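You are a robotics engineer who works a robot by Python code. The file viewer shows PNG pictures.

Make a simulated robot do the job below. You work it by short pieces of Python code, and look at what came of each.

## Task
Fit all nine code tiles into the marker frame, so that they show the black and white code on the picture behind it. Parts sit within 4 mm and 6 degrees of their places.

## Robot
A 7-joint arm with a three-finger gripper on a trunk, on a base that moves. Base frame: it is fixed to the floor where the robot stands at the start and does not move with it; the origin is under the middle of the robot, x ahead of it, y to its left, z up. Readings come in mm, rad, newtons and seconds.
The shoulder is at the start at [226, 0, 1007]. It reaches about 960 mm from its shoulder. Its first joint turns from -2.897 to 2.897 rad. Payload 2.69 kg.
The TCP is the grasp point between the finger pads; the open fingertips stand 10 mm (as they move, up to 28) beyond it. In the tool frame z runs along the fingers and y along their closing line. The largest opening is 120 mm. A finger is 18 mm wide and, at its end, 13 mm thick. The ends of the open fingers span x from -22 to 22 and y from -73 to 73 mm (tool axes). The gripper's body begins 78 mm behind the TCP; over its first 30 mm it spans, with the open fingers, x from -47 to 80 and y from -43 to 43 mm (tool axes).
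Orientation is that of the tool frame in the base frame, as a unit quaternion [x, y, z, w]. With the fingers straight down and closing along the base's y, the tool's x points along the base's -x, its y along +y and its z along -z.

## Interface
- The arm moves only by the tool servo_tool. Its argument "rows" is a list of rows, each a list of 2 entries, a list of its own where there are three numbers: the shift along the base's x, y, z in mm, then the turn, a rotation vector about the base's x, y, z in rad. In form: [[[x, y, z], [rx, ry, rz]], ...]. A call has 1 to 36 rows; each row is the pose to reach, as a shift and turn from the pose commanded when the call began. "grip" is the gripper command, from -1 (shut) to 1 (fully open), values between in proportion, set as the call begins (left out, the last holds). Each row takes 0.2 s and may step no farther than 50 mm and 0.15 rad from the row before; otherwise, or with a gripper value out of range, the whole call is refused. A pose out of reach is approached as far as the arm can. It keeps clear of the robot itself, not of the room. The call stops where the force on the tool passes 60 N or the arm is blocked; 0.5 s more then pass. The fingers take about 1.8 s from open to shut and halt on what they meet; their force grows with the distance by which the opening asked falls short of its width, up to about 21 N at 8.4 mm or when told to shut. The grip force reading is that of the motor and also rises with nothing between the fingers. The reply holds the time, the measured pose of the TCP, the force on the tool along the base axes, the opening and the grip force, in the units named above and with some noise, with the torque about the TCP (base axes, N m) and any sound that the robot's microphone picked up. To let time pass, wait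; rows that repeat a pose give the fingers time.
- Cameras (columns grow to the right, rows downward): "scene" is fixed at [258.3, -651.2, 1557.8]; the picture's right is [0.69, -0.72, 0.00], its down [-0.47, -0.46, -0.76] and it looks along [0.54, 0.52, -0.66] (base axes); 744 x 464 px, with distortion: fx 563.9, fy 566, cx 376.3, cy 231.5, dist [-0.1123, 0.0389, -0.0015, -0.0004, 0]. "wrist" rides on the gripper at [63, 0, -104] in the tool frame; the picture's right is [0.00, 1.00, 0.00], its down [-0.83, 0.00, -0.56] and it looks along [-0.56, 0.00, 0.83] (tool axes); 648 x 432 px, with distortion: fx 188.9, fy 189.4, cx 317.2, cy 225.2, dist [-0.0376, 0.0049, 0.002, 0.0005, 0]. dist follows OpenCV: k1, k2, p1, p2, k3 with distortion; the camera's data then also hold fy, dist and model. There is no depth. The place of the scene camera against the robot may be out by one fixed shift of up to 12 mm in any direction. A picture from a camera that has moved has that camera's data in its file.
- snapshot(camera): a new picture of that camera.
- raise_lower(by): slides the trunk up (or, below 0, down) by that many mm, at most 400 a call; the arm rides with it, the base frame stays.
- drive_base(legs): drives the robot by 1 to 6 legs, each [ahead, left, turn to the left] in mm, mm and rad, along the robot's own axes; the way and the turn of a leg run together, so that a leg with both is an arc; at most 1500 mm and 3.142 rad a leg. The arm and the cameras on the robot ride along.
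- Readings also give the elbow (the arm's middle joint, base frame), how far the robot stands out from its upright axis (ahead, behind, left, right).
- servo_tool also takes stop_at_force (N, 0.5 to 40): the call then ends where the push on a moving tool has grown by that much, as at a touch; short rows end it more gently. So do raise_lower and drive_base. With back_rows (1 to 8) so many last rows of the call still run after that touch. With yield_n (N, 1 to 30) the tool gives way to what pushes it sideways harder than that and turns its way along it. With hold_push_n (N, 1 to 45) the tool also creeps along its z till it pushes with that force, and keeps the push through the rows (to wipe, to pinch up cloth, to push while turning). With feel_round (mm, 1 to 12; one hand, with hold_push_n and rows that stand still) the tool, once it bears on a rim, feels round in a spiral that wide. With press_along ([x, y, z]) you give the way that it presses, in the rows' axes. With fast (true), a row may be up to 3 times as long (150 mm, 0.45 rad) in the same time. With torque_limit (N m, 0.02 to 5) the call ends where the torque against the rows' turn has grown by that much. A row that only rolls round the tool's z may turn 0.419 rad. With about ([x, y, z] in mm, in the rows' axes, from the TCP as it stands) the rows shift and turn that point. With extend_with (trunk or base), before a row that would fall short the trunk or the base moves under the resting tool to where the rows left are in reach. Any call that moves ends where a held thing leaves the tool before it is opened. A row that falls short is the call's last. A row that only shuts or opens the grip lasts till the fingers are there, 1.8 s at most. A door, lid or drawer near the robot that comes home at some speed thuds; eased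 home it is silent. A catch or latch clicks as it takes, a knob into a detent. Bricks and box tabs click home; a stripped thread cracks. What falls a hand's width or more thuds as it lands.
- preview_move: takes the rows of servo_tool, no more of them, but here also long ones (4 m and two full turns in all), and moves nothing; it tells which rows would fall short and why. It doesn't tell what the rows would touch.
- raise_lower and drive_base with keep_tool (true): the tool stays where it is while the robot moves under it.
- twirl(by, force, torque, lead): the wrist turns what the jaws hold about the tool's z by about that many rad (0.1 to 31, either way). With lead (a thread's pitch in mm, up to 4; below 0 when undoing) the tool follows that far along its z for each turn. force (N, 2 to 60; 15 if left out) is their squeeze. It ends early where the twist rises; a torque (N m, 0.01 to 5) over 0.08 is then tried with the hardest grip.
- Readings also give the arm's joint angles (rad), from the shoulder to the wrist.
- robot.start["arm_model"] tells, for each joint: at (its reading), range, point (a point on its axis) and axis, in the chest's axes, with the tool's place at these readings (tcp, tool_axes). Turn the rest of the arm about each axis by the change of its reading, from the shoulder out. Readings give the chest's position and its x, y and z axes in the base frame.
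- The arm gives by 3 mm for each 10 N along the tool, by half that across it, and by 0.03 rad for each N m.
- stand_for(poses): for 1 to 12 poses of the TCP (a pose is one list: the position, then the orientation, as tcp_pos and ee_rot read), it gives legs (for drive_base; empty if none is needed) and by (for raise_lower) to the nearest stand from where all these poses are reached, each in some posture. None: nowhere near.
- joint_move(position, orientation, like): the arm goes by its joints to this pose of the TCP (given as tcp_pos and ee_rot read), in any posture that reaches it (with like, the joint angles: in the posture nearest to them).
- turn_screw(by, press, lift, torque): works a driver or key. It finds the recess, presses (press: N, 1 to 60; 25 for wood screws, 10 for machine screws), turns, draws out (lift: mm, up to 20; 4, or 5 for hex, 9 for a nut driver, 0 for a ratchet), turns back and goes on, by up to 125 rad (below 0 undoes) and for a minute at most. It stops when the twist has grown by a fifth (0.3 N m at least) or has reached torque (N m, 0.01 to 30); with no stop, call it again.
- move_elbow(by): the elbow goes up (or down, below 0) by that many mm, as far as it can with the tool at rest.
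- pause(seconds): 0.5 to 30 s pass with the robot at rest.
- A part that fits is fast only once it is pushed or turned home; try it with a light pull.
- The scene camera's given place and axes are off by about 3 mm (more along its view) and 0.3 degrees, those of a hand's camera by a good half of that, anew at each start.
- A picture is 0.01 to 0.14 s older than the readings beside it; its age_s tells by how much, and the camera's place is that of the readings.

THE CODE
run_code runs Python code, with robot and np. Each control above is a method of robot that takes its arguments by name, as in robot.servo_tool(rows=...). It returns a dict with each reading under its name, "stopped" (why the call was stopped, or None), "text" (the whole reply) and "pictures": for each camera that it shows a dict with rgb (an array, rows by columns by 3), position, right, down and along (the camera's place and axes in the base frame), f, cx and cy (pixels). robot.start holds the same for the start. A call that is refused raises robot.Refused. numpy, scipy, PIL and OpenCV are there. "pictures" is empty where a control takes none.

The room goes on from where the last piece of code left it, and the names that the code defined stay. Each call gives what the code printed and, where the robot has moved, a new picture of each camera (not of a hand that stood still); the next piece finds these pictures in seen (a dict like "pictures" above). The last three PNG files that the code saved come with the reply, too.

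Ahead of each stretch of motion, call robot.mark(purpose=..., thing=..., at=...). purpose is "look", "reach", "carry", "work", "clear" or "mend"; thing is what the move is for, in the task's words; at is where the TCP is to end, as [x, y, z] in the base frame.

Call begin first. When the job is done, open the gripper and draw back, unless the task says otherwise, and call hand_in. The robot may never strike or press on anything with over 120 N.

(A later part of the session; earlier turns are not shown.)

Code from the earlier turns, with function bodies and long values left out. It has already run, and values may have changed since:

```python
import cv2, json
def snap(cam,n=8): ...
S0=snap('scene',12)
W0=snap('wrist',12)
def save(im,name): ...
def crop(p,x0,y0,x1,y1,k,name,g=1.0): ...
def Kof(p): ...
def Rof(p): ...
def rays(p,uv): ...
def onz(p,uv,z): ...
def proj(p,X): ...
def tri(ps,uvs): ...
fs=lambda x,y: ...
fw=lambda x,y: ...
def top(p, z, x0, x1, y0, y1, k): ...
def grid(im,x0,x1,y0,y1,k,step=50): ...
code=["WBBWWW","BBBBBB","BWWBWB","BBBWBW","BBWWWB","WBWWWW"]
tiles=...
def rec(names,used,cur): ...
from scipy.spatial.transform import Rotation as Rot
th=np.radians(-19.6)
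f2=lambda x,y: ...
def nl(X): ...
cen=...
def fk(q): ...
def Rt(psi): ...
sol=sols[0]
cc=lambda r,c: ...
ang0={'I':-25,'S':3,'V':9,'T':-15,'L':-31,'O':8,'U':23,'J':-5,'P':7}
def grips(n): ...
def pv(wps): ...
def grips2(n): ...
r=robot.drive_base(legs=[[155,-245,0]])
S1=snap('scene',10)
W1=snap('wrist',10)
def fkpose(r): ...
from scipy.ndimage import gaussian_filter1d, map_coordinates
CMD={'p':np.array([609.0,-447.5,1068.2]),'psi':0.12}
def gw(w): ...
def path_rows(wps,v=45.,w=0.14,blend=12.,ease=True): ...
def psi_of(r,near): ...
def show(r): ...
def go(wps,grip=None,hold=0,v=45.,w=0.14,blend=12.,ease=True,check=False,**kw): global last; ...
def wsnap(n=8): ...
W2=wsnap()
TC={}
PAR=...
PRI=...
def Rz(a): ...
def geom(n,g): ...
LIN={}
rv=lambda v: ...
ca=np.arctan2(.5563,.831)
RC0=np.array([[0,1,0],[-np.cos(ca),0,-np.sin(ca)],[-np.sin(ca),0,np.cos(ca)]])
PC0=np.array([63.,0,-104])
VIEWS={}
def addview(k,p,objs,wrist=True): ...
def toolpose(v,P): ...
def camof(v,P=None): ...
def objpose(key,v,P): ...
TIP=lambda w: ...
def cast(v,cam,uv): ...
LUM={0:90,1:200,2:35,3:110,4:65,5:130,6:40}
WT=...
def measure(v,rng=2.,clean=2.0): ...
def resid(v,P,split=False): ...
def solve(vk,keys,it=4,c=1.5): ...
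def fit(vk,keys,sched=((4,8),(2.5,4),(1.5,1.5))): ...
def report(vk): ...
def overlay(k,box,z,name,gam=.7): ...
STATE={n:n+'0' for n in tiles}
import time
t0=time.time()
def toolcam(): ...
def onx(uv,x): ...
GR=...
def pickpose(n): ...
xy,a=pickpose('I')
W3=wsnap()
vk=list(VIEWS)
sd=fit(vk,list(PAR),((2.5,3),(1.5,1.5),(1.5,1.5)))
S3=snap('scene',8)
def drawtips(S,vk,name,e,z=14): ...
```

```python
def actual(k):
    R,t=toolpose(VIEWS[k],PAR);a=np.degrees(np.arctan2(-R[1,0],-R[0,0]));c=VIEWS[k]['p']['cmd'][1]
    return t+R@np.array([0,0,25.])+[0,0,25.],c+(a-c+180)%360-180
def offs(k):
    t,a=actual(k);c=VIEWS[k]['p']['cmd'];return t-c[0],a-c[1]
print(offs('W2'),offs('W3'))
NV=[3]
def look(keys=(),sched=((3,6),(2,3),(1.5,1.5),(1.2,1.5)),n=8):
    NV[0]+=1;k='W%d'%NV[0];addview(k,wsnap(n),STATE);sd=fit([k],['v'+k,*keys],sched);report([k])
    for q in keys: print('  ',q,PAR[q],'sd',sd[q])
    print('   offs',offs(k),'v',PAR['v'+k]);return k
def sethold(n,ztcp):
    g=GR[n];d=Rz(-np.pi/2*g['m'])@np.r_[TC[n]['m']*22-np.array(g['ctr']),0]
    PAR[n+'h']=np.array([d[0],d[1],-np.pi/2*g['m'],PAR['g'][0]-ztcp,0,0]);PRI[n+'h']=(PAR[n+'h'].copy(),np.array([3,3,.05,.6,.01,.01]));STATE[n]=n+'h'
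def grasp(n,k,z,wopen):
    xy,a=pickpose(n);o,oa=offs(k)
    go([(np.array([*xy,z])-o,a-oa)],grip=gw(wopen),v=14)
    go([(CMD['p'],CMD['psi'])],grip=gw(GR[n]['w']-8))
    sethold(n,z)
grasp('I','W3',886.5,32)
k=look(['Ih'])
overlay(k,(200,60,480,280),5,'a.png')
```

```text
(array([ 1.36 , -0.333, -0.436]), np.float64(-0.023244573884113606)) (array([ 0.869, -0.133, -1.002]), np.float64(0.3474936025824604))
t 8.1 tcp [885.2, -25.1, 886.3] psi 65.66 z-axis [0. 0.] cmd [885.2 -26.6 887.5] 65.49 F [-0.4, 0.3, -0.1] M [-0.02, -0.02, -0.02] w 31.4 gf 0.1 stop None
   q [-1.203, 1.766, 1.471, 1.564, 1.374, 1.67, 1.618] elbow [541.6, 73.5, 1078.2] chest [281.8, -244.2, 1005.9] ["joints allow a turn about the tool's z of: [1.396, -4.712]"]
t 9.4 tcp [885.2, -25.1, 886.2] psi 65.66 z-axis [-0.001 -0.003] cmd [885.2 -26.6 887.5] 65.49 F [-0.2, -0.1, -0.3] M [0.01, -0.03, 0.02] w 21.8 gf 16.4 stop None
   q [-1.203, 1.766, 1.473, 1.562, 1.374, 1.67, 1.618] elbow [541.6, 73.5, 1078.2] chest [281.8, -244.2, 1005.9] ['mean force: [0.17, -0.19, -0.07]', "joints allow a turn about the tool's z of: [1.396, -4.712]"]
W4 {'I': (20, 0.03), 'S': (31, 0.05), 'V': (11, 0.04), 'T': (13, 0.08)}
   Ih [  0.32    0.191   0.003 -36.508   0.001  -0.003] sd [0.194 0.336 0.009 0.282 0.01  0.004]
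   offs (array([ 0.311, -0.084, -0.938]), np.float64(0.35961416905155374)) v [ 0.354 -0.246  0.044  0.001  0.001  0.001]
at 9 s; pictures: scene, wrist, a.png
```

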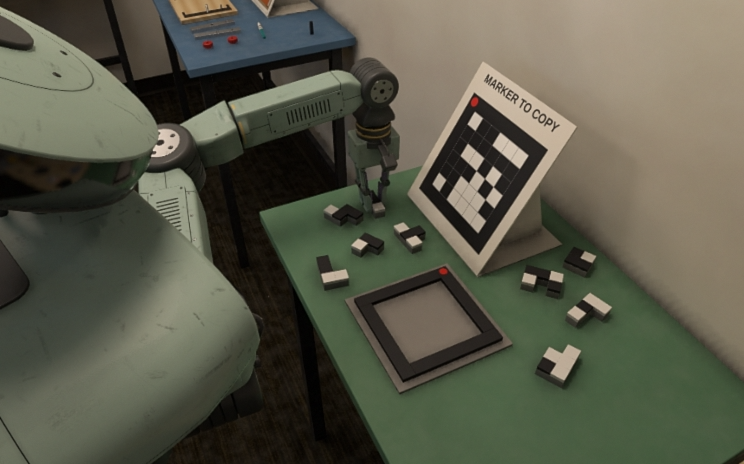

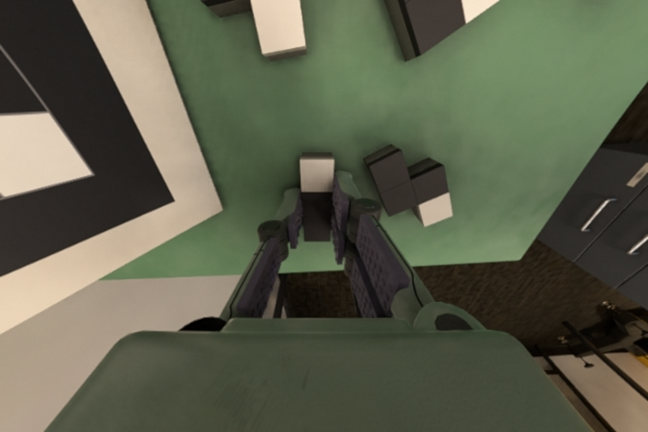

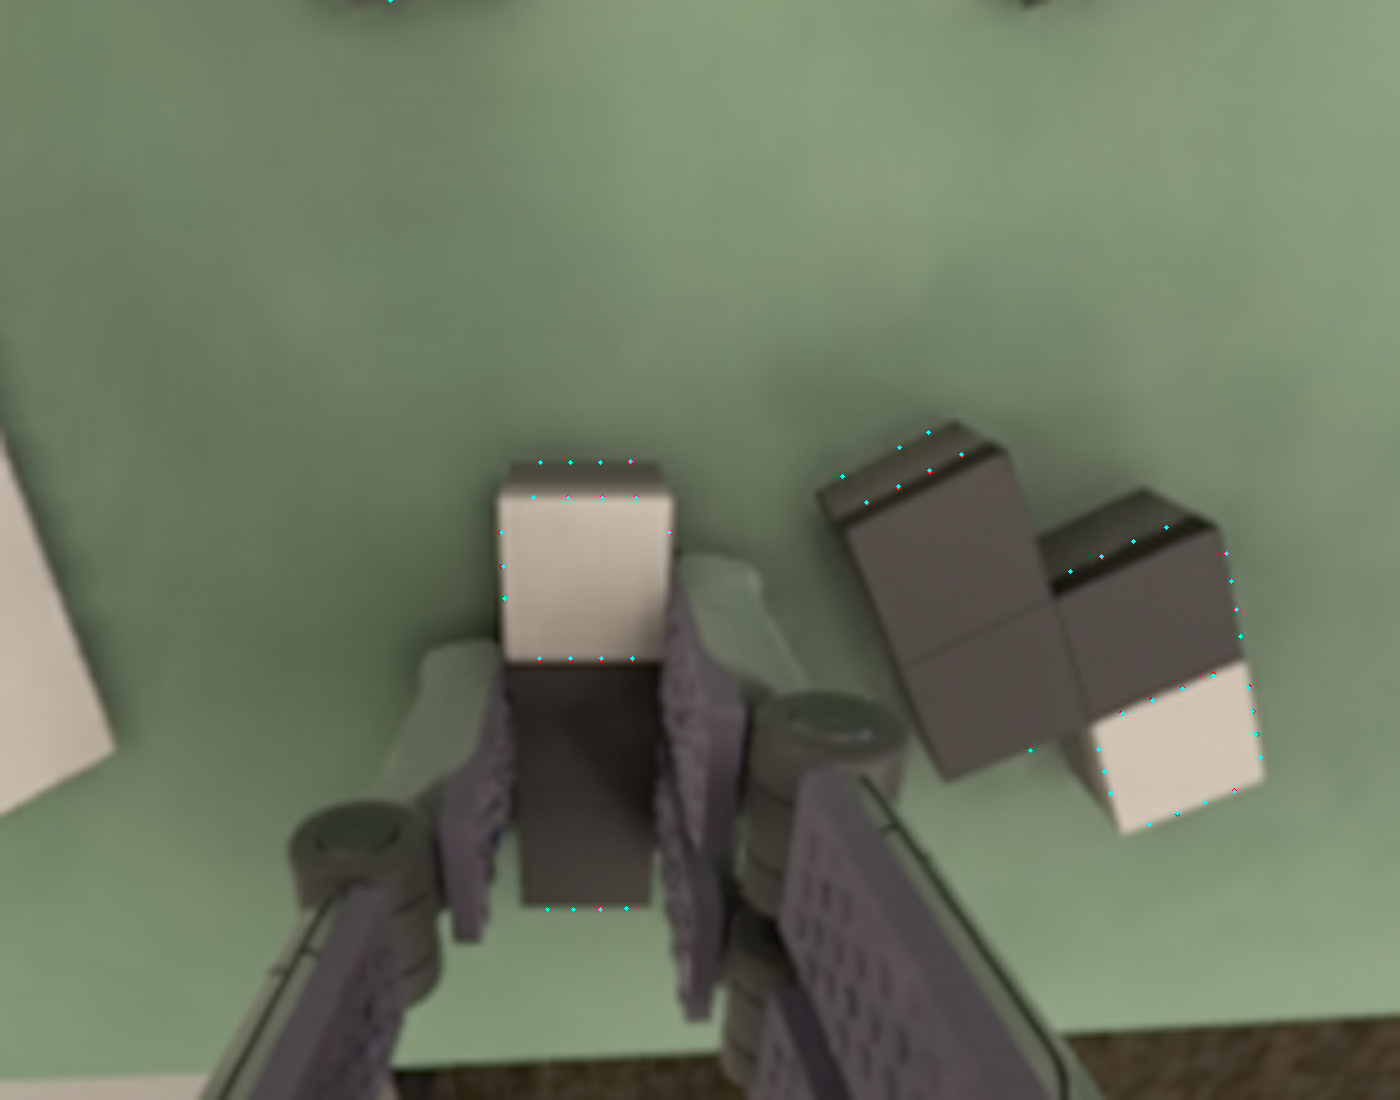

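```python
def rel(n,k):
    v=VIEWS[k];RF,tF=objpose('F',v,PAR);R,t=objpose(v['objs'][n],v,PAR);g=PAR['g']
    d=RF.T@(t-tF)-np.r_[TC[n]['m']*g[1],g[6]];Q=RF.T@R
    return np.r_[d,np.degrees([np.arctan2(Q[1,0],Q[0,0]),Q[2,0],Q[2,1]])]   # a,b,z,yaw,slope a,slope b
def cmdfor(n,k,a,b,z,yaw=0.):
    v=VIEWS[k];RF,tF=objpose('F',v,PAR);R,t=objpose(v['objs'][n],v,PAR);g=PAR['g'];c,psi=v['p']['cmd']
    want=np.degrees(PAR['F'][2])+90*GR[n]['m'];d=yaw-rel(n,k)[3];d=d+360*round((want-psi-d)/360)
    tt=tF+RF@np.r_[TC[n]['m']*g[1]+[a,b],g[6]+z];ta,_=actual(k)
    return c+(tt-Rz(np.radians(d))@(t-ta))-ta,psi+d
def carry(n,k,a,b,z,via=(),zc=None):
    p,psi=cmdfor(n,k,a,b,z);c=CMD['p'].copy();p0=CMD['psi'];zc=zc or c[2]+50
    robot.mark(purpose="carry",thing=NAME[n],at=[float(x) for x in cmdfor(n,k,0,0,0)[0]])
    go([(np.r_[c[:2],zc],p0),*via,(np.r_[p[:2],zc],psi),(p,psi)],blend=14,check=True)
NAME={'I':'straight code tile','V':'corner code tile','T':'T-shaped code tile','U':'U-shaped code tile','S':'S-shaped code tile','P':'P-shaped code tile','J':'J-shaped code tile','L':'L-shaped code tile','O':'square code tile'}
carry('I',k,2.5,-2.5,13)
k=look(['Ih']);print(rel('I',k))
vk=list(VIEWS);sd=fit(vk,list(PAR),((1.5,1.5),(1.5,1.5)))
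for q in ['g','F','mount','scene','bias','Ih']: print(q,PAR[q],sd[q])
print(rel('I',k));report([k])
overlay(k,(60,40,460,320),4,'a.png')
```

```text
t 12.8 tcp [720.8, -234.9, 906.8] psi -21.09 z-axis [-0.004 -0.001] cmd [ 719.6 -234.2  906.7] -20.8 F [0.4, 0.0, 0.1] M [0.02, 0.0, -0.03] w 21.8 gf 16.3 stop None
   q [-1.203, 1.758, 1.236, 2.281, 1.206, 1.693, 2.379] elbow [539.6, 74.1, 1085.9] chest [282.2, -244.7, 1007.3] ["joints allow a turn about the tool's z of: [0.698, -1.745]"]
W5 {'I': (15, 0.02), 'S': (58, 0.06), 'V': (48, 0.06), 'T': (18, 0.05), 'L': (45, 0.09), 'P': (42, 0.05), 'F': (93, 0.11)}
   Ih [  0.096   0.217   0.002 -36.166   0.001  -0.001] sd [0.294 0.342 0.009 0.406 0.01  0.006]
   offs (array([-0.146, -0.703,  0.603]), np.float64(-0.03282812531459456)) v [-1.259  0.454  0.103  0.001  0.     0.001]
[ 2.063 -3.257 14.882 -0.44  -0.08  -0.141]
g [849.814  22.082   0.33    0.288  19.589   5.622   6.027   8.146  66.538  88.31  100.012] [0.689 0.039 0.024 0.069 0.111 0.074 0.142 0.106 0.101 0.131 0.156]
F [ 730.55  -295.32    -0.355] [0.557 0.554 0.001]
mount [ 1.57  -0.661  0.216 -0.002 -0.002  0.001] [0.519 0.544 0.673 0.001 0.001 0.002]
scene [-7.92   4.629  2.289 -0.002  0.002 -0.002] [1.136 1.136 1.242 0.    0.001 0.001]
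bias [0.259 0.439] [0.02  0.018]
Ih [ -0.388  -0.807   0.002 -36.453   0.001  -0.004] [0.558 0.606 0.007 0.581 0.009 0.004]
[ 2.241 -3.205 14.849 -0.382  0.081 -0.116]
W5 {'I': (15, 0.03), 'S': (58, 0.04), 'V': (48, 0.04), 'T': (17, 0.03), 'L': (45, 0.05), 'P': (42, 0.05), 'F': (93, 0.09)}
at 13 s; pictures: scene, wrist, a.png
```

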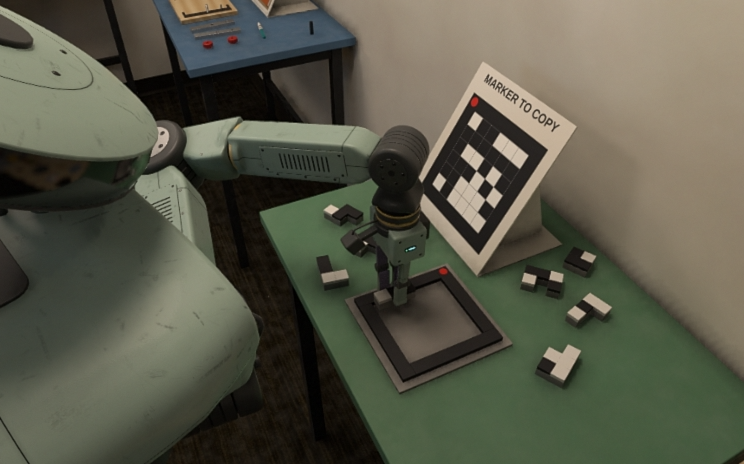

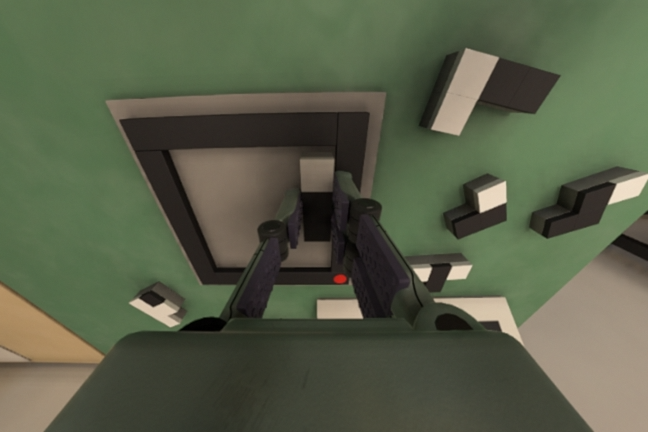

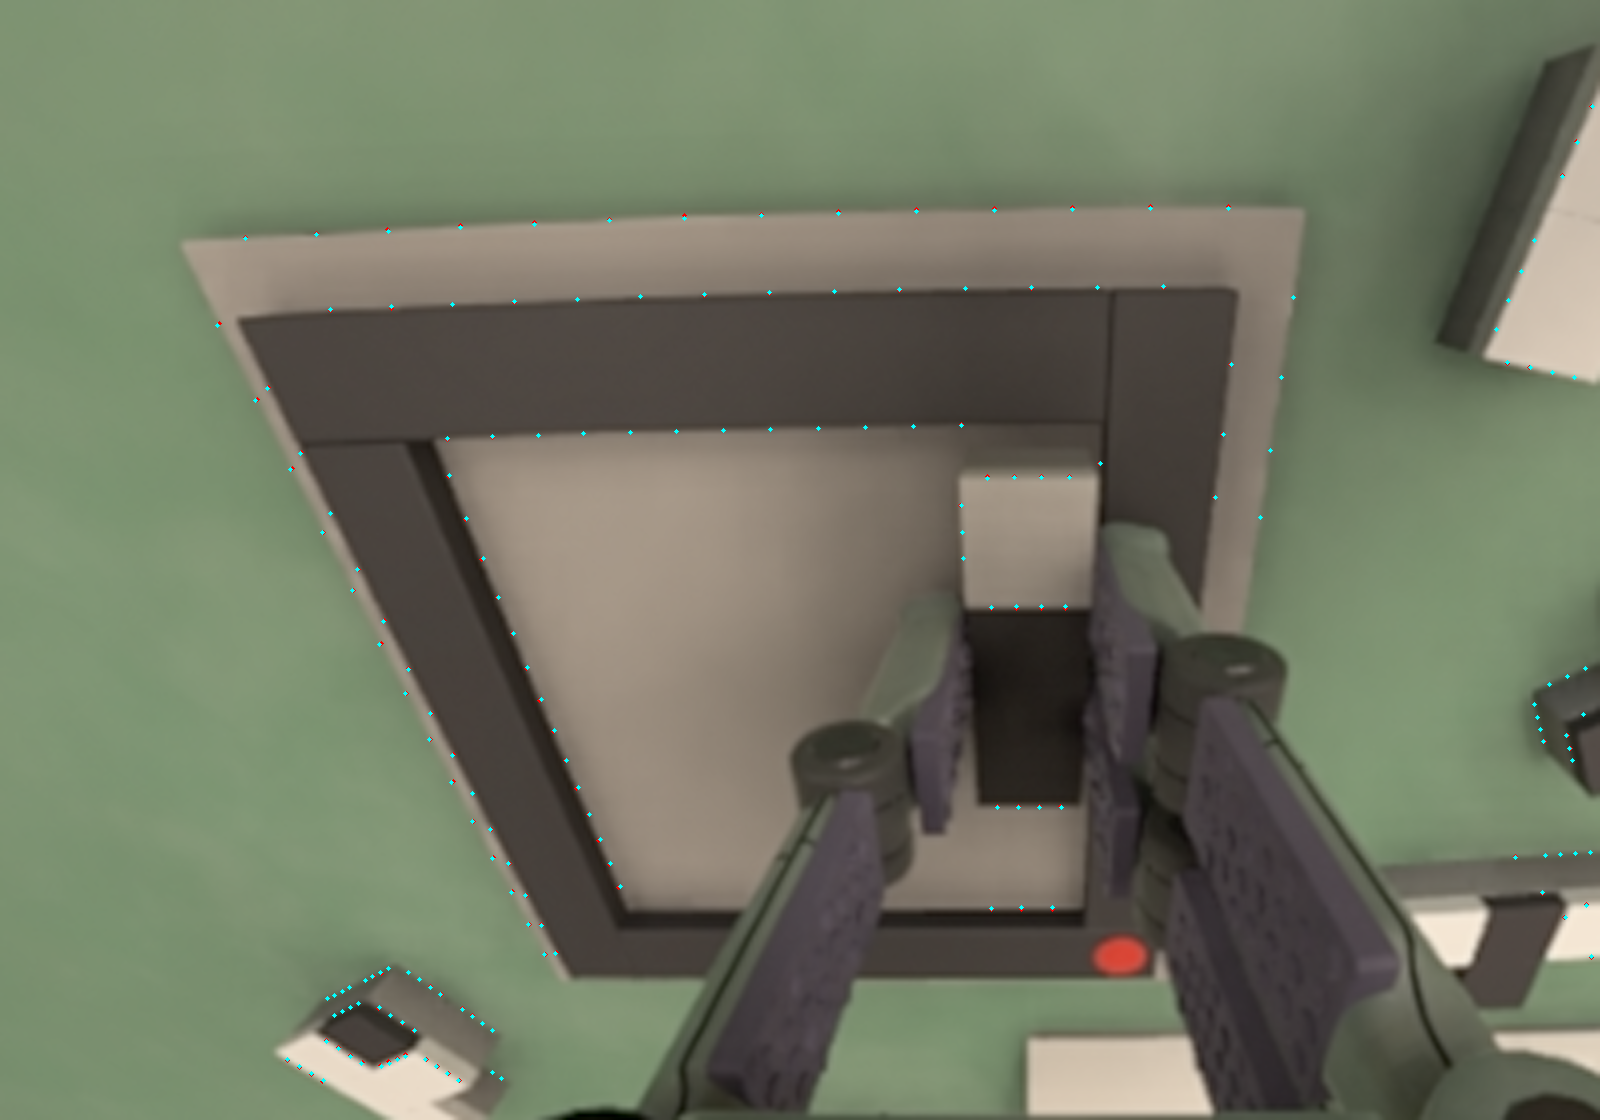

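```python
PRI['g'][1][1]=0.005
sd=fit(vk,list(PAR),((1.5,1.5),));print(PAR['g'],rel('I',k))
go([cmdfor('I',k,1.5,-1.5,8),cmdfor('I',k,1.0,-1.0,1.5)],v=5,blend=1,stop_at_force=4,hold=2)
k=look(['Ih']);print(rel('I',k))
```

```text
[849.964  22.001   0.307   0.265  19.543   5.604   6.005   8.121  66.384  88.105  99.779] [ 2.181 -3.109 14.839 -0.379  0.118 -0.119]
t 14.4 tcp [720.1, -232.1, 893.9] psi -20.51 z-axis [ 0.002 -0.002] cmd [ 719.2 -231.8  893.3] -20.42 F [0.6, -0.4, 1.0] M [-0.01, -0.01, 0.01] w 21.8 gf 16.7 stop None
   q [-1.211, 1.74, 1.267, 2.297, 1.239, 1.679, 2.372] elbow [535.3, 75.1, 1078.9] chest [282.2, -244.7, 1007.3] ['mean force: [0.24, -0.21, 0.22]', "joints allow a turn about the tool's z of: [0.698, -1.92]"]
W6 {'I': (17, 0.01), 'S': (54, 0.05), 'V': (48, 0.05), 'T': (13, 0.04), 'L': (46, 0.04), 'P': (28, 0.02), 'F': (95, 0.08)}
   Ih [ -0.583  -0.241   0.    -36.401   0.     -0.004] sd [0.25  0.299 0.008 0.345 0.009 0.005]
   offs (array([ 0.814, -0.47 ,  0.17 ]), np.float64(0.1648414552088795)) v [ 0.078 -0.78  -0.39   0.     0.002  0.   ]
[ 1.099 -0.25   1.14   0.115  0.191 -0.1  ]
at 14 s; pictures: scene, wrist
```

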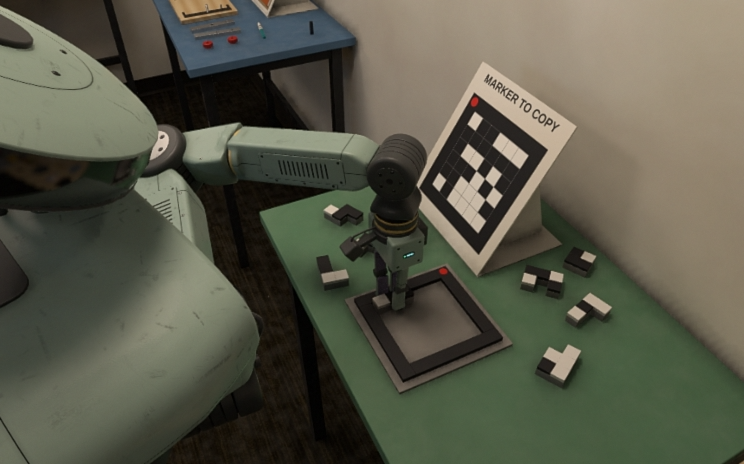

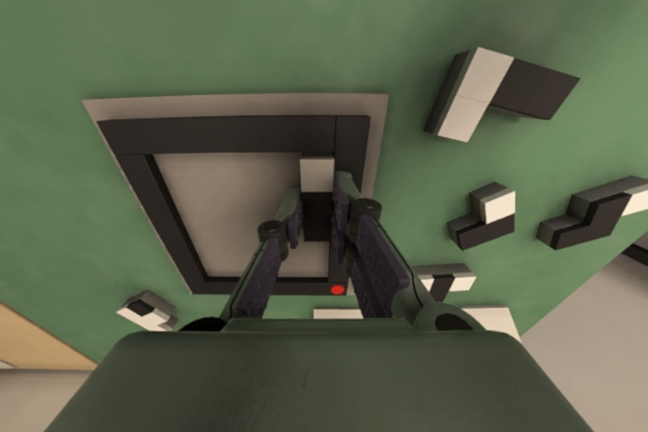

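```python
def cast(v,cam,uv):
    d=rays(cam,uv);o=cam['position'];best=np.full(len(d),1e9);cl=np.zeros(len(d),int)
    L=[(objpose(key,v,PAR),geom(n,PAR['g'])[0]) for n,key in v['objs'].items()]
    if v['wrist']:
        h=v['w']/2+.3;e=26 if h<40 else 14;hb=min(h,17)
        L.append((toolpose(v,PAR),[([-9.5,-h-13,-15],[9.5,-h,e],9,9),([-22.5,h,-15],[22.5,h+13,e],9,9),([-11,-h-22,-22],[11,-h,-2],9,9),([-24,h,-22],[24,h+22,-2],9,9)]+
          [([-xx,min(s*ya,s*yb),z0],[xx,max(s*ya,s*yb),z0+15],9,9) for s,xx in((-1,11),(1,24)) for z0 in(-37,-52,-67,-82) for ya,yb in[(h+(16-h)*(-z0-15)/60-2,h+(16-h)*(-z0-22)/60+24)]]))
    for (R,t),B in L:
        ol=R.T@(o-t);inv=1/(d@R+1e-12)
        lo=np.min([b[0] for b in B],0);hi=np.max([b[1] for b in B],0);a=(lo-ol)*inv;b=(hi-ol)*inv
        I=np.where(np.minimum(a,b).max(1)<=np.maximum(a,b).min(1))[0];inv=inv[I]
        for lo,hi,c1,c2 in B:
            a=(np.array(lo)-ol)*inv;b=(np.array(hi)-ol)*inv;mn=np.minimum(a,b);t0=mn.max(1);t1=np.maximum(a,b).min(1)
            ok=(t0<=t1)&(t0>0)&(t0<best[I]);best[I[ok]]=t0[ok];cl[I[ok]]=np.where(mn[ok].argmax(1)==2,c1,c2)
    if v['wrist']: cl[uv[:,1]>314]=9
    for (x0,y0,x1,y1) in v.get('mask',[]): cl[(uv[:,0]>x0)&(uv[:,0]<x1)&(uv[:,1]>y0)&(uv[:,1]<y1)]=9
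    return cl,best
vk=list(VIEWS);sd=fit(vk,list(PAR),((1.5,1.5),(1.2,1.5)))
for q in ['g','F','mount','bias','Ih']: print(q,PAR[q],sd[q])
print(rel('I','W5'),rel('I','W6'));report(['W4','W5','W6'])
for q in['W4','W5','W6']: print((resid(VIEWS[q],PAR,True)['I']*.2).round(2))
overlay(k,(250,80,410,300),6,'a.png',.6)
```

```text
g [849.964  22.001   0.318   0.274  19.563   5.639   6.045   8.106  66.339  88.098  99.819] [0.66  0.005 0.018 0.059 0.091 0.061 0.115 0.073 0.059 0.073 0.091]
F [ 730.387 -294.55    -0.355] [0.467 0.399 0.001]
mount [ 1.287 -0.041  0.513 -0.002 -0.002  0.   ] [0.443 0.391 0.637 0.001 0.001 0.001]
bias [0.263 0.439] [0.02  0.016]
Ih [ -0.357  -0.334  -0.001 -36.426  -0.001  -0.004] [0.47  0.407 0.002 0.581 0.008 0.004]
[ 2.188 -3.212 14.839 -0.576  0.138 -0.267] [ 1.112 -0.293  1.114  0.013  0.205 -0.193]
W4 {'I': (22, 0.04), 'S': (31, 0.03), 'V': (11, 0.04), 'T': (13, 0.03)}
W5 {'I': (17, 0.02), 'S': (58, 0.04), 'V': (49, 0.04), 'T': (12, 0.03), 'L': (45, 0.05), 'P': (42, 0.04), 'F': (96, 0.09)}
W6 {'I': (18, 0.01), 'S': (54, 0.05), 'V': (48, 0.05), 'T': (8, 0.04), 'L': (46, 0.04), 'P': (28, 0.03), 'F': (97, 0.08)}
[ 0.03  0.02  0.01  0.03 -0.02 -0.04 -0.03 -0.02  0.02 -0.09 -0.06 -0.06 -0.08 -0.02 -0.05  0.01  0.06 -0.05 -0.05  0.04 -0.06 -0.03]
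[ 0.   -0.02 -0.02  0.01 -0.01 -0.01 -0.   -0.    0.02  0.13  0.12  0.08  0.1  -0.07  0.04  0.08 -0.03]
[-0.02 -0.02 -0.   -0.01 -0.01  0.01 -0.01 -0.01  0.01  0.02  0.    0.01  0.01 -0.03 -0.03  0.06  0.1  -0.01]
at 14 s; pictures: a.png
```

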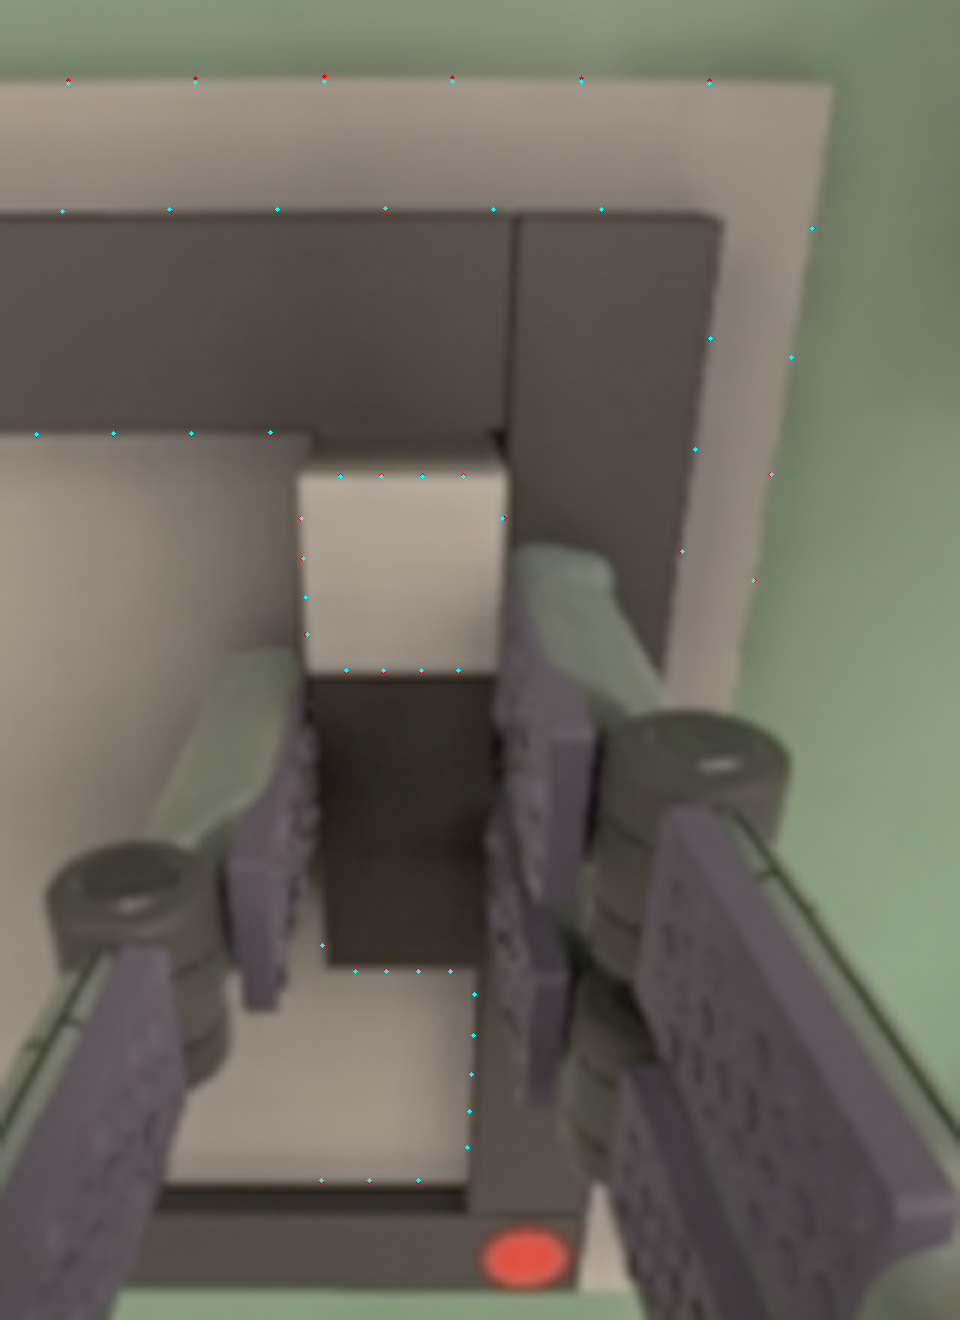

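```python
go([cmdfor('I',k,-0.8,0.7,0.8),cmdfor('I',k,-0.8,0.7,0.0)],v=2,blend=0,ease=False,stop_at_force=5,hold=2)
k=look(['Ih']);print(rel('I',k))
```

```text
t 15.4 tcp [719.0, -231.3, 892.5] psi -20.51 z-axis [-0.    -0.002] cmd [ 717.7 -230.2  892.2] -20.44 F [1.6, -1.0, 2.1] M [0.02, 0.02, 0.0] w 21.8 gf 16.7 stop None
   q [-1.216, 1.738, 1.265, 2.3, 1.239, 1.679, 2.375] elbow [536.1, 79.8, 1077.9] chest [282.1, -244.8, 1007.3] ['mean force: [1.03, -1.61, 3.04]', "joints allow a turn about the tool's z of: [0.698, -1.92]"]
W7 {'I': (18, 0.02), 'S': (54, 0.04), 'V': (45, 0.05), 'T': (8, 0.05), 'L': (42, 0.05), 'P': (27, 0.03), 'F': (97, 0.08)}
   Ih [ -0.405  -0.329  -0.001 -36.349  -0.001  -0.004] sd [0.247 0.191 0.003 0.341 0.009 0.005]
   offs (array([ 1.085, -0.917,  1.301]), np.float64(0.10432954998315935)) v [-0.13  -0.042  0.7    0.     0.001  0.001]
[-0.312  0.126  1.169 -0.067  0.199 -0.2  ]
at 15 s; pictures: scene, wrist
```

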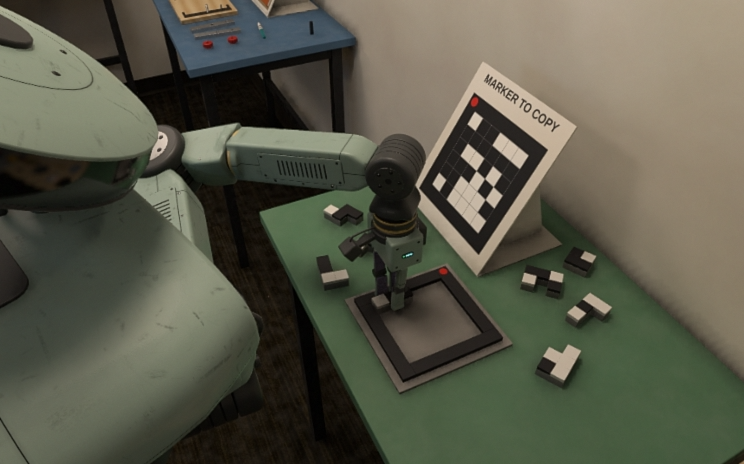

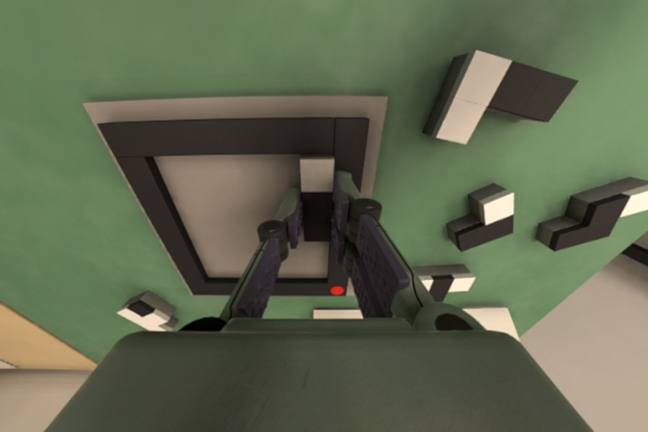

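```python
def release(n,k,extra=7):
    x=rel(n,k)
    robot.mark(purpose="clear",thing=NAME[n],at=[float(u) for u in CMD['p']+[0,0,35]])
    go([(CMD['p'],CMD['psi'])],grip=gw(GR[n]['w']+extra))
    PAR[n+'p']=np.array([x[0],x[1],np.radians(x[3]),0,0,0]);PRI[n+'p']=(PAR[n+'p'].copy(),np.array([3,3,.05,2,.002,.002]));STATE[n]=n+'p'
release('I',k)
k=look(['Ip']);print(rel('I',k))
a=VIEWS['W7']['p'];b=VIEWS[k]['p']
im=np.hstack([cv2.resize(p['rgb'][130:260,270:370],None,fx=7,fy=7,interpolation=cv2.INTER_CUBIC) for p in(a,b)]);save(255*(np.clip(im,0,255)/255)**.6,'a.png')
```

```text
t 16.0 tcp [718.5, -232.4, 894.0] psi -20.51 z-axis [ 0.002 -0.002] cmd [ 717.7 -230.2  892.2] -20.44 F [0.1, -2.8, 4.9] M [0.05, -0.04, -0.03] w 28.5 gf 0.0 stop None
   q [-1.218, 1.738, 1.265, 2.304, 1.241, 1.677, 2.374] elbow [536.1, 79.8, 1077.9] chest [282.0, -244.8, 1007.3] ['mean force: [0.74, -2.07, 4.62]', "joints allow a turn about the tool's z of: [0.698, -1.92]"]
W8 {'I': (23, 0.07), 'S': (54, 0.05), 'V': (48, 0.05), 'T': (7, 0.04), 'L': (41, 0.04), 'P': (27, 0.04), 'F': (98, 0.08)}
   Ip [-0.343 -0.13  -0.     0.037 -0.    -0.001] sd [0.144 0.071 0.002 0.253 0.002 0.002]
   offs (array([ 0.395, -1.297,  1.323]), np.float64(0.02424500456913492)) v [ 0.119 -0.006 -0.263  0.     0.001 -0.   ]
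[-0.343 -0.13   0.037 -0.019  0.047 -0.001]
at 16 s; pictures: scene, wrist, a.png
```

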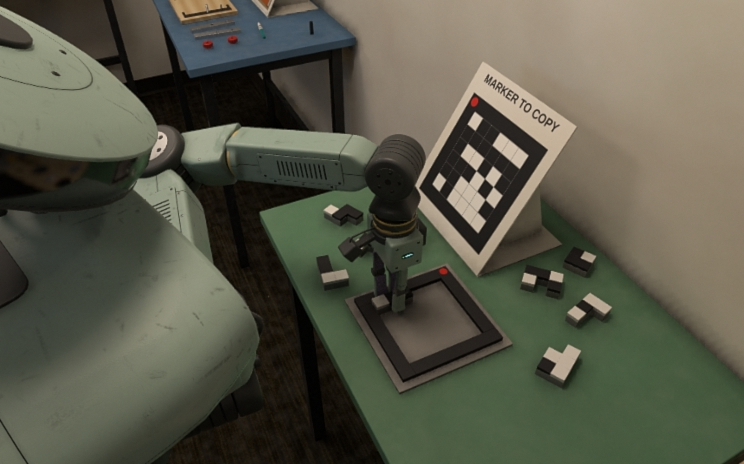

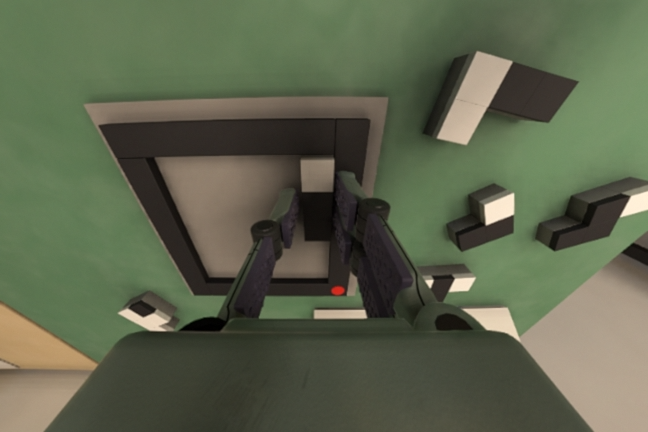

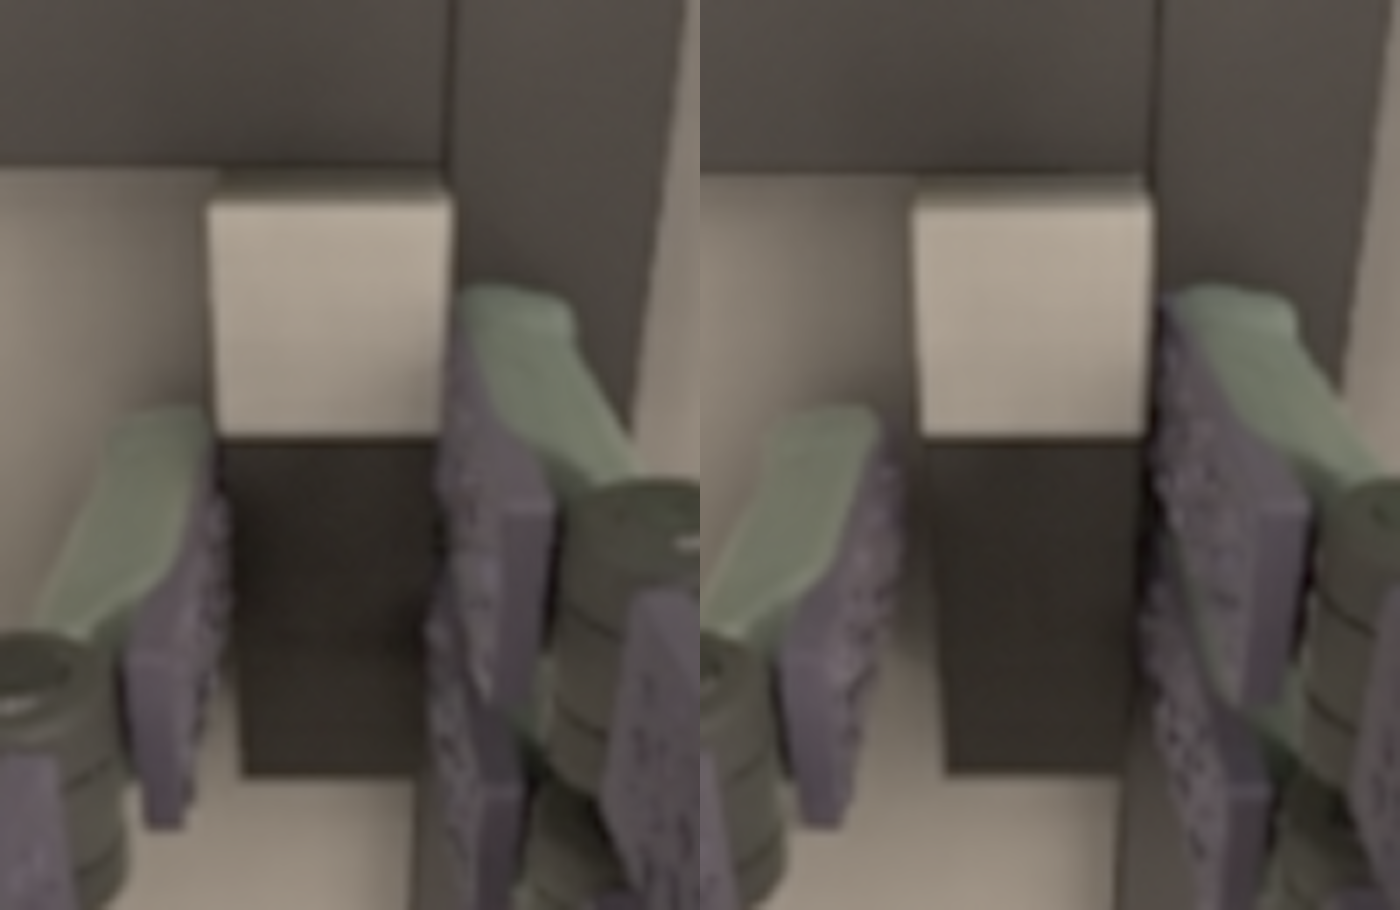

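```python
ZG=888.7
def polys(n,key):
    R,t=objpose(key,None,PAR);B=geom(n,PAR['g'])[0]
    return [(np.array([[lo[0],lo[1],0],[hi[0],lo[1],0],[hi[0],hi[1],0],[lo[0],hi[1],0]])@R.T+t)[:,:2].astype(np.float32) for lo,hi,c,_ in B if c!=4]
def fclear(xy,a,w,skip=()):
    R=Rt(a).as_matrix();h=w/2
    pts=np.array([[x,s*y,0] for s,xm in((-1,9),(1,22)) for x in np.linspace(-xm,xm,23) for y in np.linspace(h,h+13,7)])@R.T
    pts=pts[:,:2]+xy;o={}
    for n,key in STATE.items():
        if n=='F' or key[1]=='h' or n in skip: continue
        d=min(-cv2.pointPolygonTest(P,(float(p[0]),float(p[1])),True) for P in polys(n,key) for p in pts)
        if d<20:o[n]=round(d,1)
    return o
for n in 'VTUSPJLO': print(n,pickpose(n),fclear(*pickpose(n),GR[n]['w']+12))
def reach(n,via=(),zc=940,zh=912,w=None):
    xy,a=pickpose(n);c=CMD['p'].copy();p0=CMD['psi'];xy=xy-[.6,-.3]
    robot.mark(purpose="reach",thing=NAME[n],at=[*map(float,xy),ZG])
    go([(np.r_[c[:2],zc],p0),*via,(np.r_[xy,zc],a),(np.r_[xy,zh],a)],grip=None if w is None else gw(w),blend=11,check=True)
reach('V',w=33)
k=look();print(pickpose('V'),actual(k))
```

```text
V (array([772.877, -98.669]), np.float64(9.694691165296348)) {'V': 3.3}
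T (array([ 849.486, -165.026]), np.float64(73.85056369716898)) {'V': 18.4, 'T': 3.3}
U (array([ 940.606, -405.26 ]), np.float64(112.68171892187138)) {'O': 17.2, 'U': 6.3, 'J': 17.5}
S (array([806.443,  13.534]), np.float64(94.28444165311635)) {'S': 3.3}
P (array([ 790.738, -484.155]), np.float64(97.52173695318231)) {'P': 3.3}
J (array([ 923.304, -471.772]), np.float64(264.6441528955545)) {'J': 6.3}
L (array([691.26 , -98.809]), np.float64(59.822452687423436)) {'L': 4.3}
O (array([1022.454, -409.397]), np.float64(96.90249623167301)) {'O': 6.3, 'U': 15.7}
t 17.8 tcp [774.4, -98.7, 911.2] psi 9.76 z-axis [ 0.    -0.002] cmd [772.3 -98.4 912. ] 9.69 F [0.0, 0.2, 0.1] M [0.0, 0.0, 0.02] w 32.6 gf 0.1 stop None
   q [-1.391, 1.747, 1.304, 2.028, 1.29, 1.726, 2.293] elbow [475.9, 96.3, 1080.7] chest [282.2, -244.7, 1007.5] ["joints allow a turn about the tool's z of: [0.698, -1.745]"]
W9 {'I': (32, 0.07), 'S': (3, 0.06), 'V': (30, 0.04), 'T': (1, 0.01), 'L': (30, 0.07), 'O': (11, 0.02), 'U': (68, 0.06), 'J': (8, 0.06), 'F': (34, 0.08)}
   offs (array([ 1.333, -0.204, -1.508]), np.float64(0.1062752844093211)) v [-0.159  0.1   -0.481 -0.001  0.001 -0.   ]
(array([772.877, -98.669]), np.float64(9.694691165296348)) (array([773.61 , -98.574, 910.492]), np.float64(9.800966449705669))
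at 18 s; pictures: scene, wrist
```

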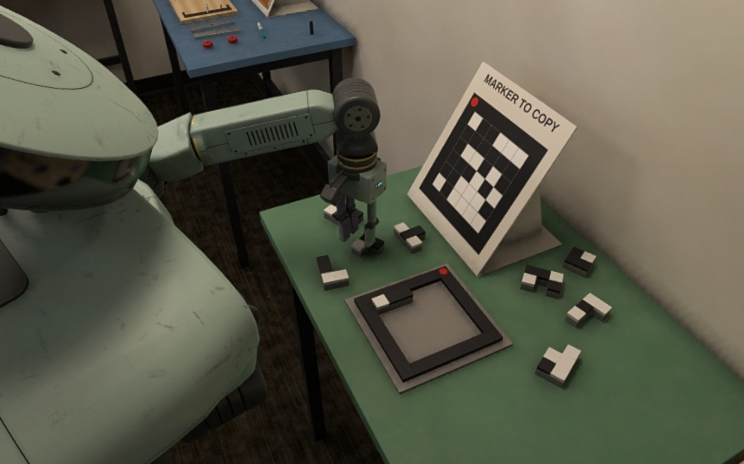

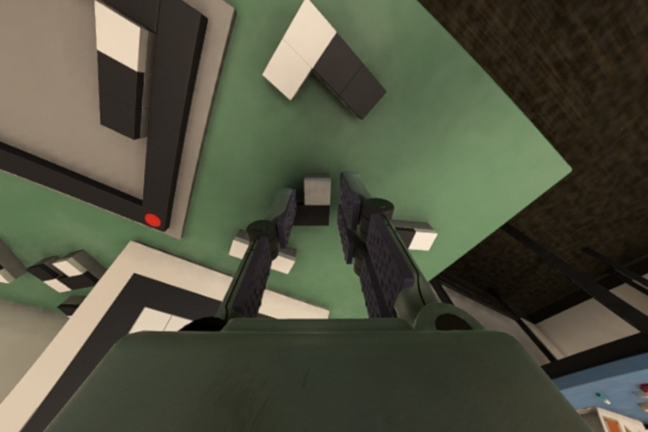

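```python
def sethold(n,ztcp):
    g=GR[n];d=Rz(-np.pi/2*g['m'])@np.r_[TC[n]['m']*22-np.array(g['ctr']),0]
    PAR[n+'h']=np.array([d[0],d[1],-np.pi/2*g['m'],PAR['g'][0]-ztcp,0,0]);PRI[n+'h']=(PAR[n+'h'].copy(),np.array([3,3,.05,1.5,.02,.02]));STATE[n]=n+'h'
def heldinfo(n,k):
    v=VIEWS[k];R,t=objpose(n+'h',v,PAR);print('tile z over table',round(t[2]-PAR['g'][0],2),'tilt',np.degrees(R[2,:2]),'tcp',actual(k))
grasp('V',k,ZG,33)
k=look(['Vh']);heldinfo('V',k)
overlay(k,(230,120,410,290),6,'a.png',.6)
```

```text
t 18.8 tcp [772.9, -98.6, 889.9] psi 9.64 z-axis [0.002 0.   ] cmd [771.5 -98.5 890.2] 9.59 F [-0.1, -0.3, 0.3] M [0.0, 0.03, -0.02] w 32.6 gf 0.0 stop None
   q [-1.4, 1.723, 1.339, 2.054, 1.328, 1.702, 2.288] elbow [477.8, 101.0, 1072.2] chest [282.2, -244.7, 1007.5] ["joints allow a turn about the tool's z of: [0.698, -2.269]"]
t 19.9 tcp [773.0, -98.6, 889.8] psi 9.64 z-axis [0.002 0.   ] cmd [771.5 -98.5 890.2] 9.59 F [-0.1, 0.4, -0.9] M [-0.01, -0.04, 0.0] w 21.8 gf 17.0 stop None
   q [-1.4, 1.723, 1.34, 2.053, 1.328, 1.702, 2.288] elbow [475.0, 101.3, 1069.4] chest [282.2, -244.7, 1007.5] ['mean force: [0.01, 0.07, 0.26]', "joints allow a turn about the tool's z of: [0.698, -2.269]"]
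W10 {'I': (30, 0.06), 'S': (7, 0.05), 'V': (11, 0.03), 'L': (31, 0.06), 'O': (4, 0.02), 'U': (65, 0.07), 'F': (30, 0.08)}
   Vh [ 15.451  -7.332  -1.576 -39.155  -0.      0.009] sd [0.836 2.987 0.016 0.965 0.019 0.012]
   offs (array([ 0.903,  0.332, -0.213]), np.float64(0.1666120681918528)) v [-0.575  0.322 -0.434 -0.     0.002  0.   ]
tile z over table 0.88 tilt [ 0.035 -0.525] tcp (array([772.447, -98.134, 889.995]), np.float64(9.75502794907888))
at 20 s; pictures: scene, wrist, a.png
```

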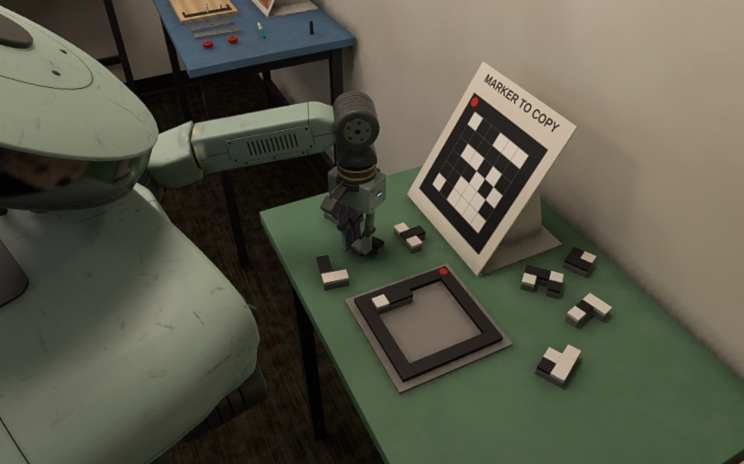

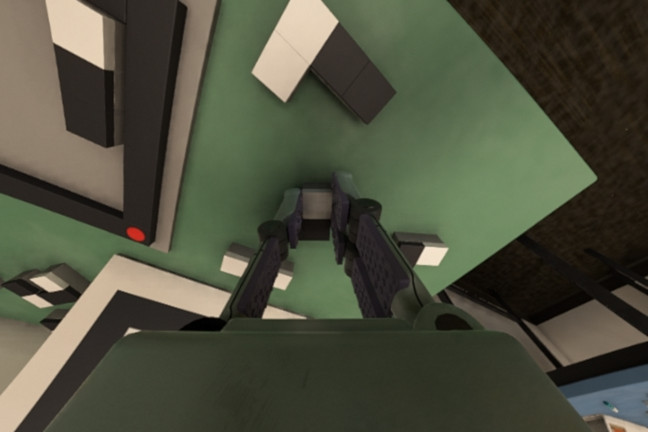

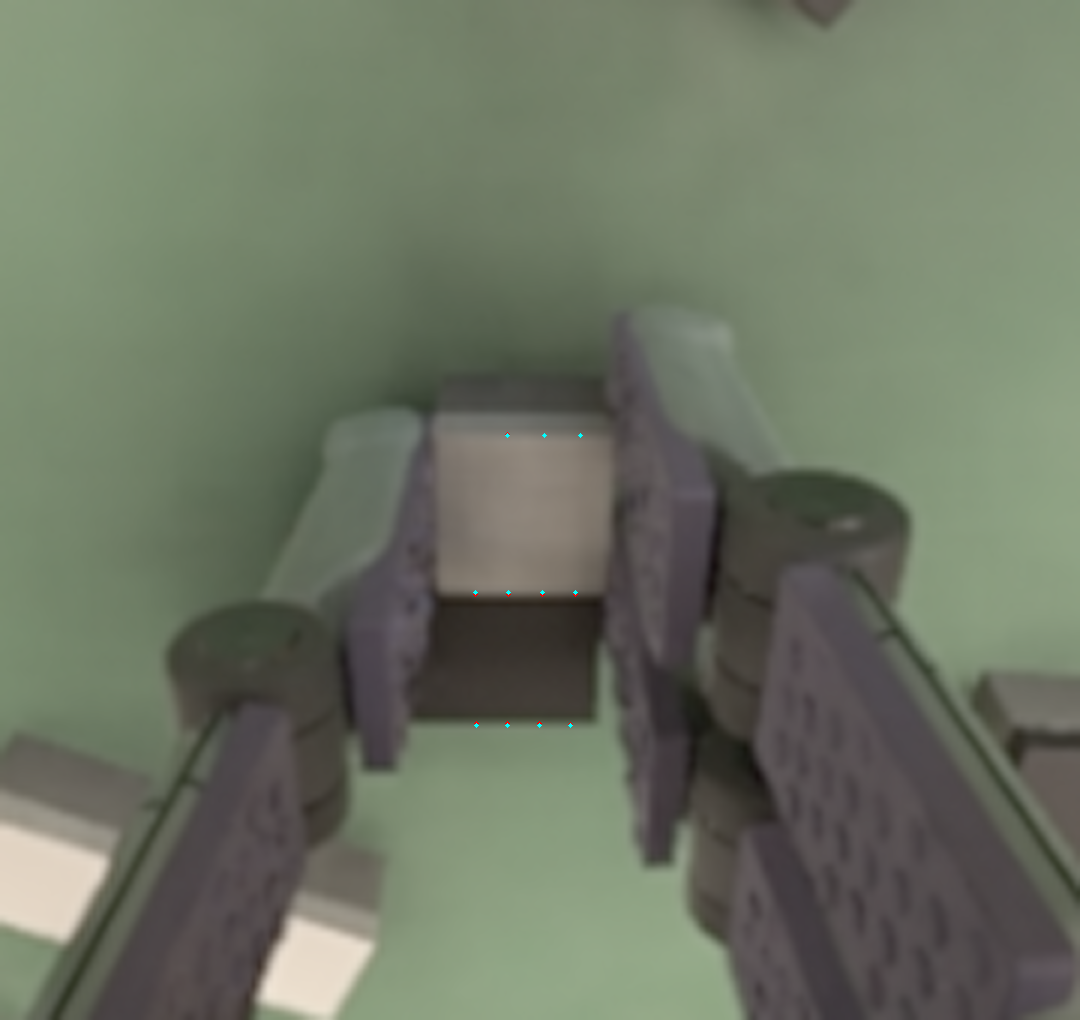

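```python
def fixhold(n,k):
    v=VIEWS[k];R,t=toolpose(v,PAR);sethold(n,actual(k)[0][2]);m=PAR[n+'h'].copy()
    m[1]+=PAR['Ih'][1];R2=R@np.diag([-1.,1,-1]);m[5]=R2[2,0];m[3]-=R2[2,0]*m[0]
    PAR[n+'h']=m.copy();PRI[n+'h']=(m,np.array([2,.15,.003,.15,.002,.002]))
    sd=fit([k],['v'+k,n+'h'],((2,3),(1.2,1.5)));print(PAR[n+'h']-m,sd[n+'h']);heldinfo(n,k)
    PRI[n+'h']=(PAR[n+'h'].copy(),np.array([.3,.15,.003,.2,.002,.004]))
    print((resid(v,PAR,True)[n]*.2).round(2))
fixhold('V',k);kg=k
carry('V',k,2.5,-3,23,zc=938)
k=look(['Vh']);print(rel('V',k));print((resid(VIEWS[k],PAR,True)['V']*.2).round(2))
vk=list(VIEWS);sd=fit(vk,list(PAR),((1.2,1.5),))
for q in ['g','F','mount','bias','Ip','Vh']: print(q,PAR[q],sd[q])
print(rel('V',k))
```

```text
[ 0.539 -0.    -0.     0.011  0.    -0.   ] [0.117 0.15  0.003 0.143 0.002 0.002]
tile z over table 0.01 tilt [0.016 0.002] tcp (array([772.447, -98.134, 889.995]), np.float64(9.75507774823214))
[ 0.04 -0.02 -0.03 -0.04  0.03  0.08  0.07 -0.04  0.   -0.05 -0.13]
t 22.5 tcp [682.9, -270.3, 919.3] psi 69.38 z-axis [-0.004 -0.001] cmd [ 682.2 -270.5  919.2] 69.5 F [0.2, -0.9, -0.3] M [0.02, 0.01, 0.0] w 21.8 gf 16.4 stop None
   q [-1.196, 1.895, 1.201, 2.367, 1.079, 1.583, 0.698] elbow [535.6, 57.9, 1132.2] chest [281.6, -244.6, 1005.6] ["joints allow a turn about the tool's z of: [2.443, -0.873]"]
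W11 {'I': (5, 0.06), 'V': (8, 0.02), 'L': (1, 0.03), 'U': (43, 0.04), 'F': (117, 0.1)}
   Vh [ 16.218  -7.662  -1.571 -40.033   0.      0.001] sd [0.142 0.15  0.003 0.175 0.002 0.003]
   offs (array([ 0.283, -0.614, -0.06 ]), np.float64(-0.008696759926408504)) v [-0.322 -0.375 -0.542 -0.001  0.    -0.001]
[ 2.234 -4.158 23.055 -0.193 -0.228 -0.218]
[ 0.03  0.02 -0.06 -0.09  0.03  0.02  0.02  0.01]
g [850.089  22.001   0.338   0.335  19.656   5.663   6.148   8.101  66.295  88.07   99.803] [0.38  0.005 0.013 0.05  0.066 0.041 0.076 0.046 0.044 0.054 0.067]
F [ 730.356 -294.373   -0.355] [0.283 0.281 0.001]
mount [ 1.267  0.193  0.418 -0.001 -0.001  0.001] [0.244 0.281 0.364 0.001 0.001 0.001]
bias [0.267 0.444] [0.02  0.013]
Ip [-0.257 -0.126 -0.    -0.182  0.    -0.001] [0.05  0.068 0.001 0.091 0.002 0.001]
Vh [ 16.142  -7.662  -1.572 -40.027   0.     -0.   ] [0.243 0.15  0.003 0.193 0.002 0.003]
[ 2.43  -4.161 22.936 -0.173 -0.245 -0.146]
at 22 s; pictures: scene, wrist
```

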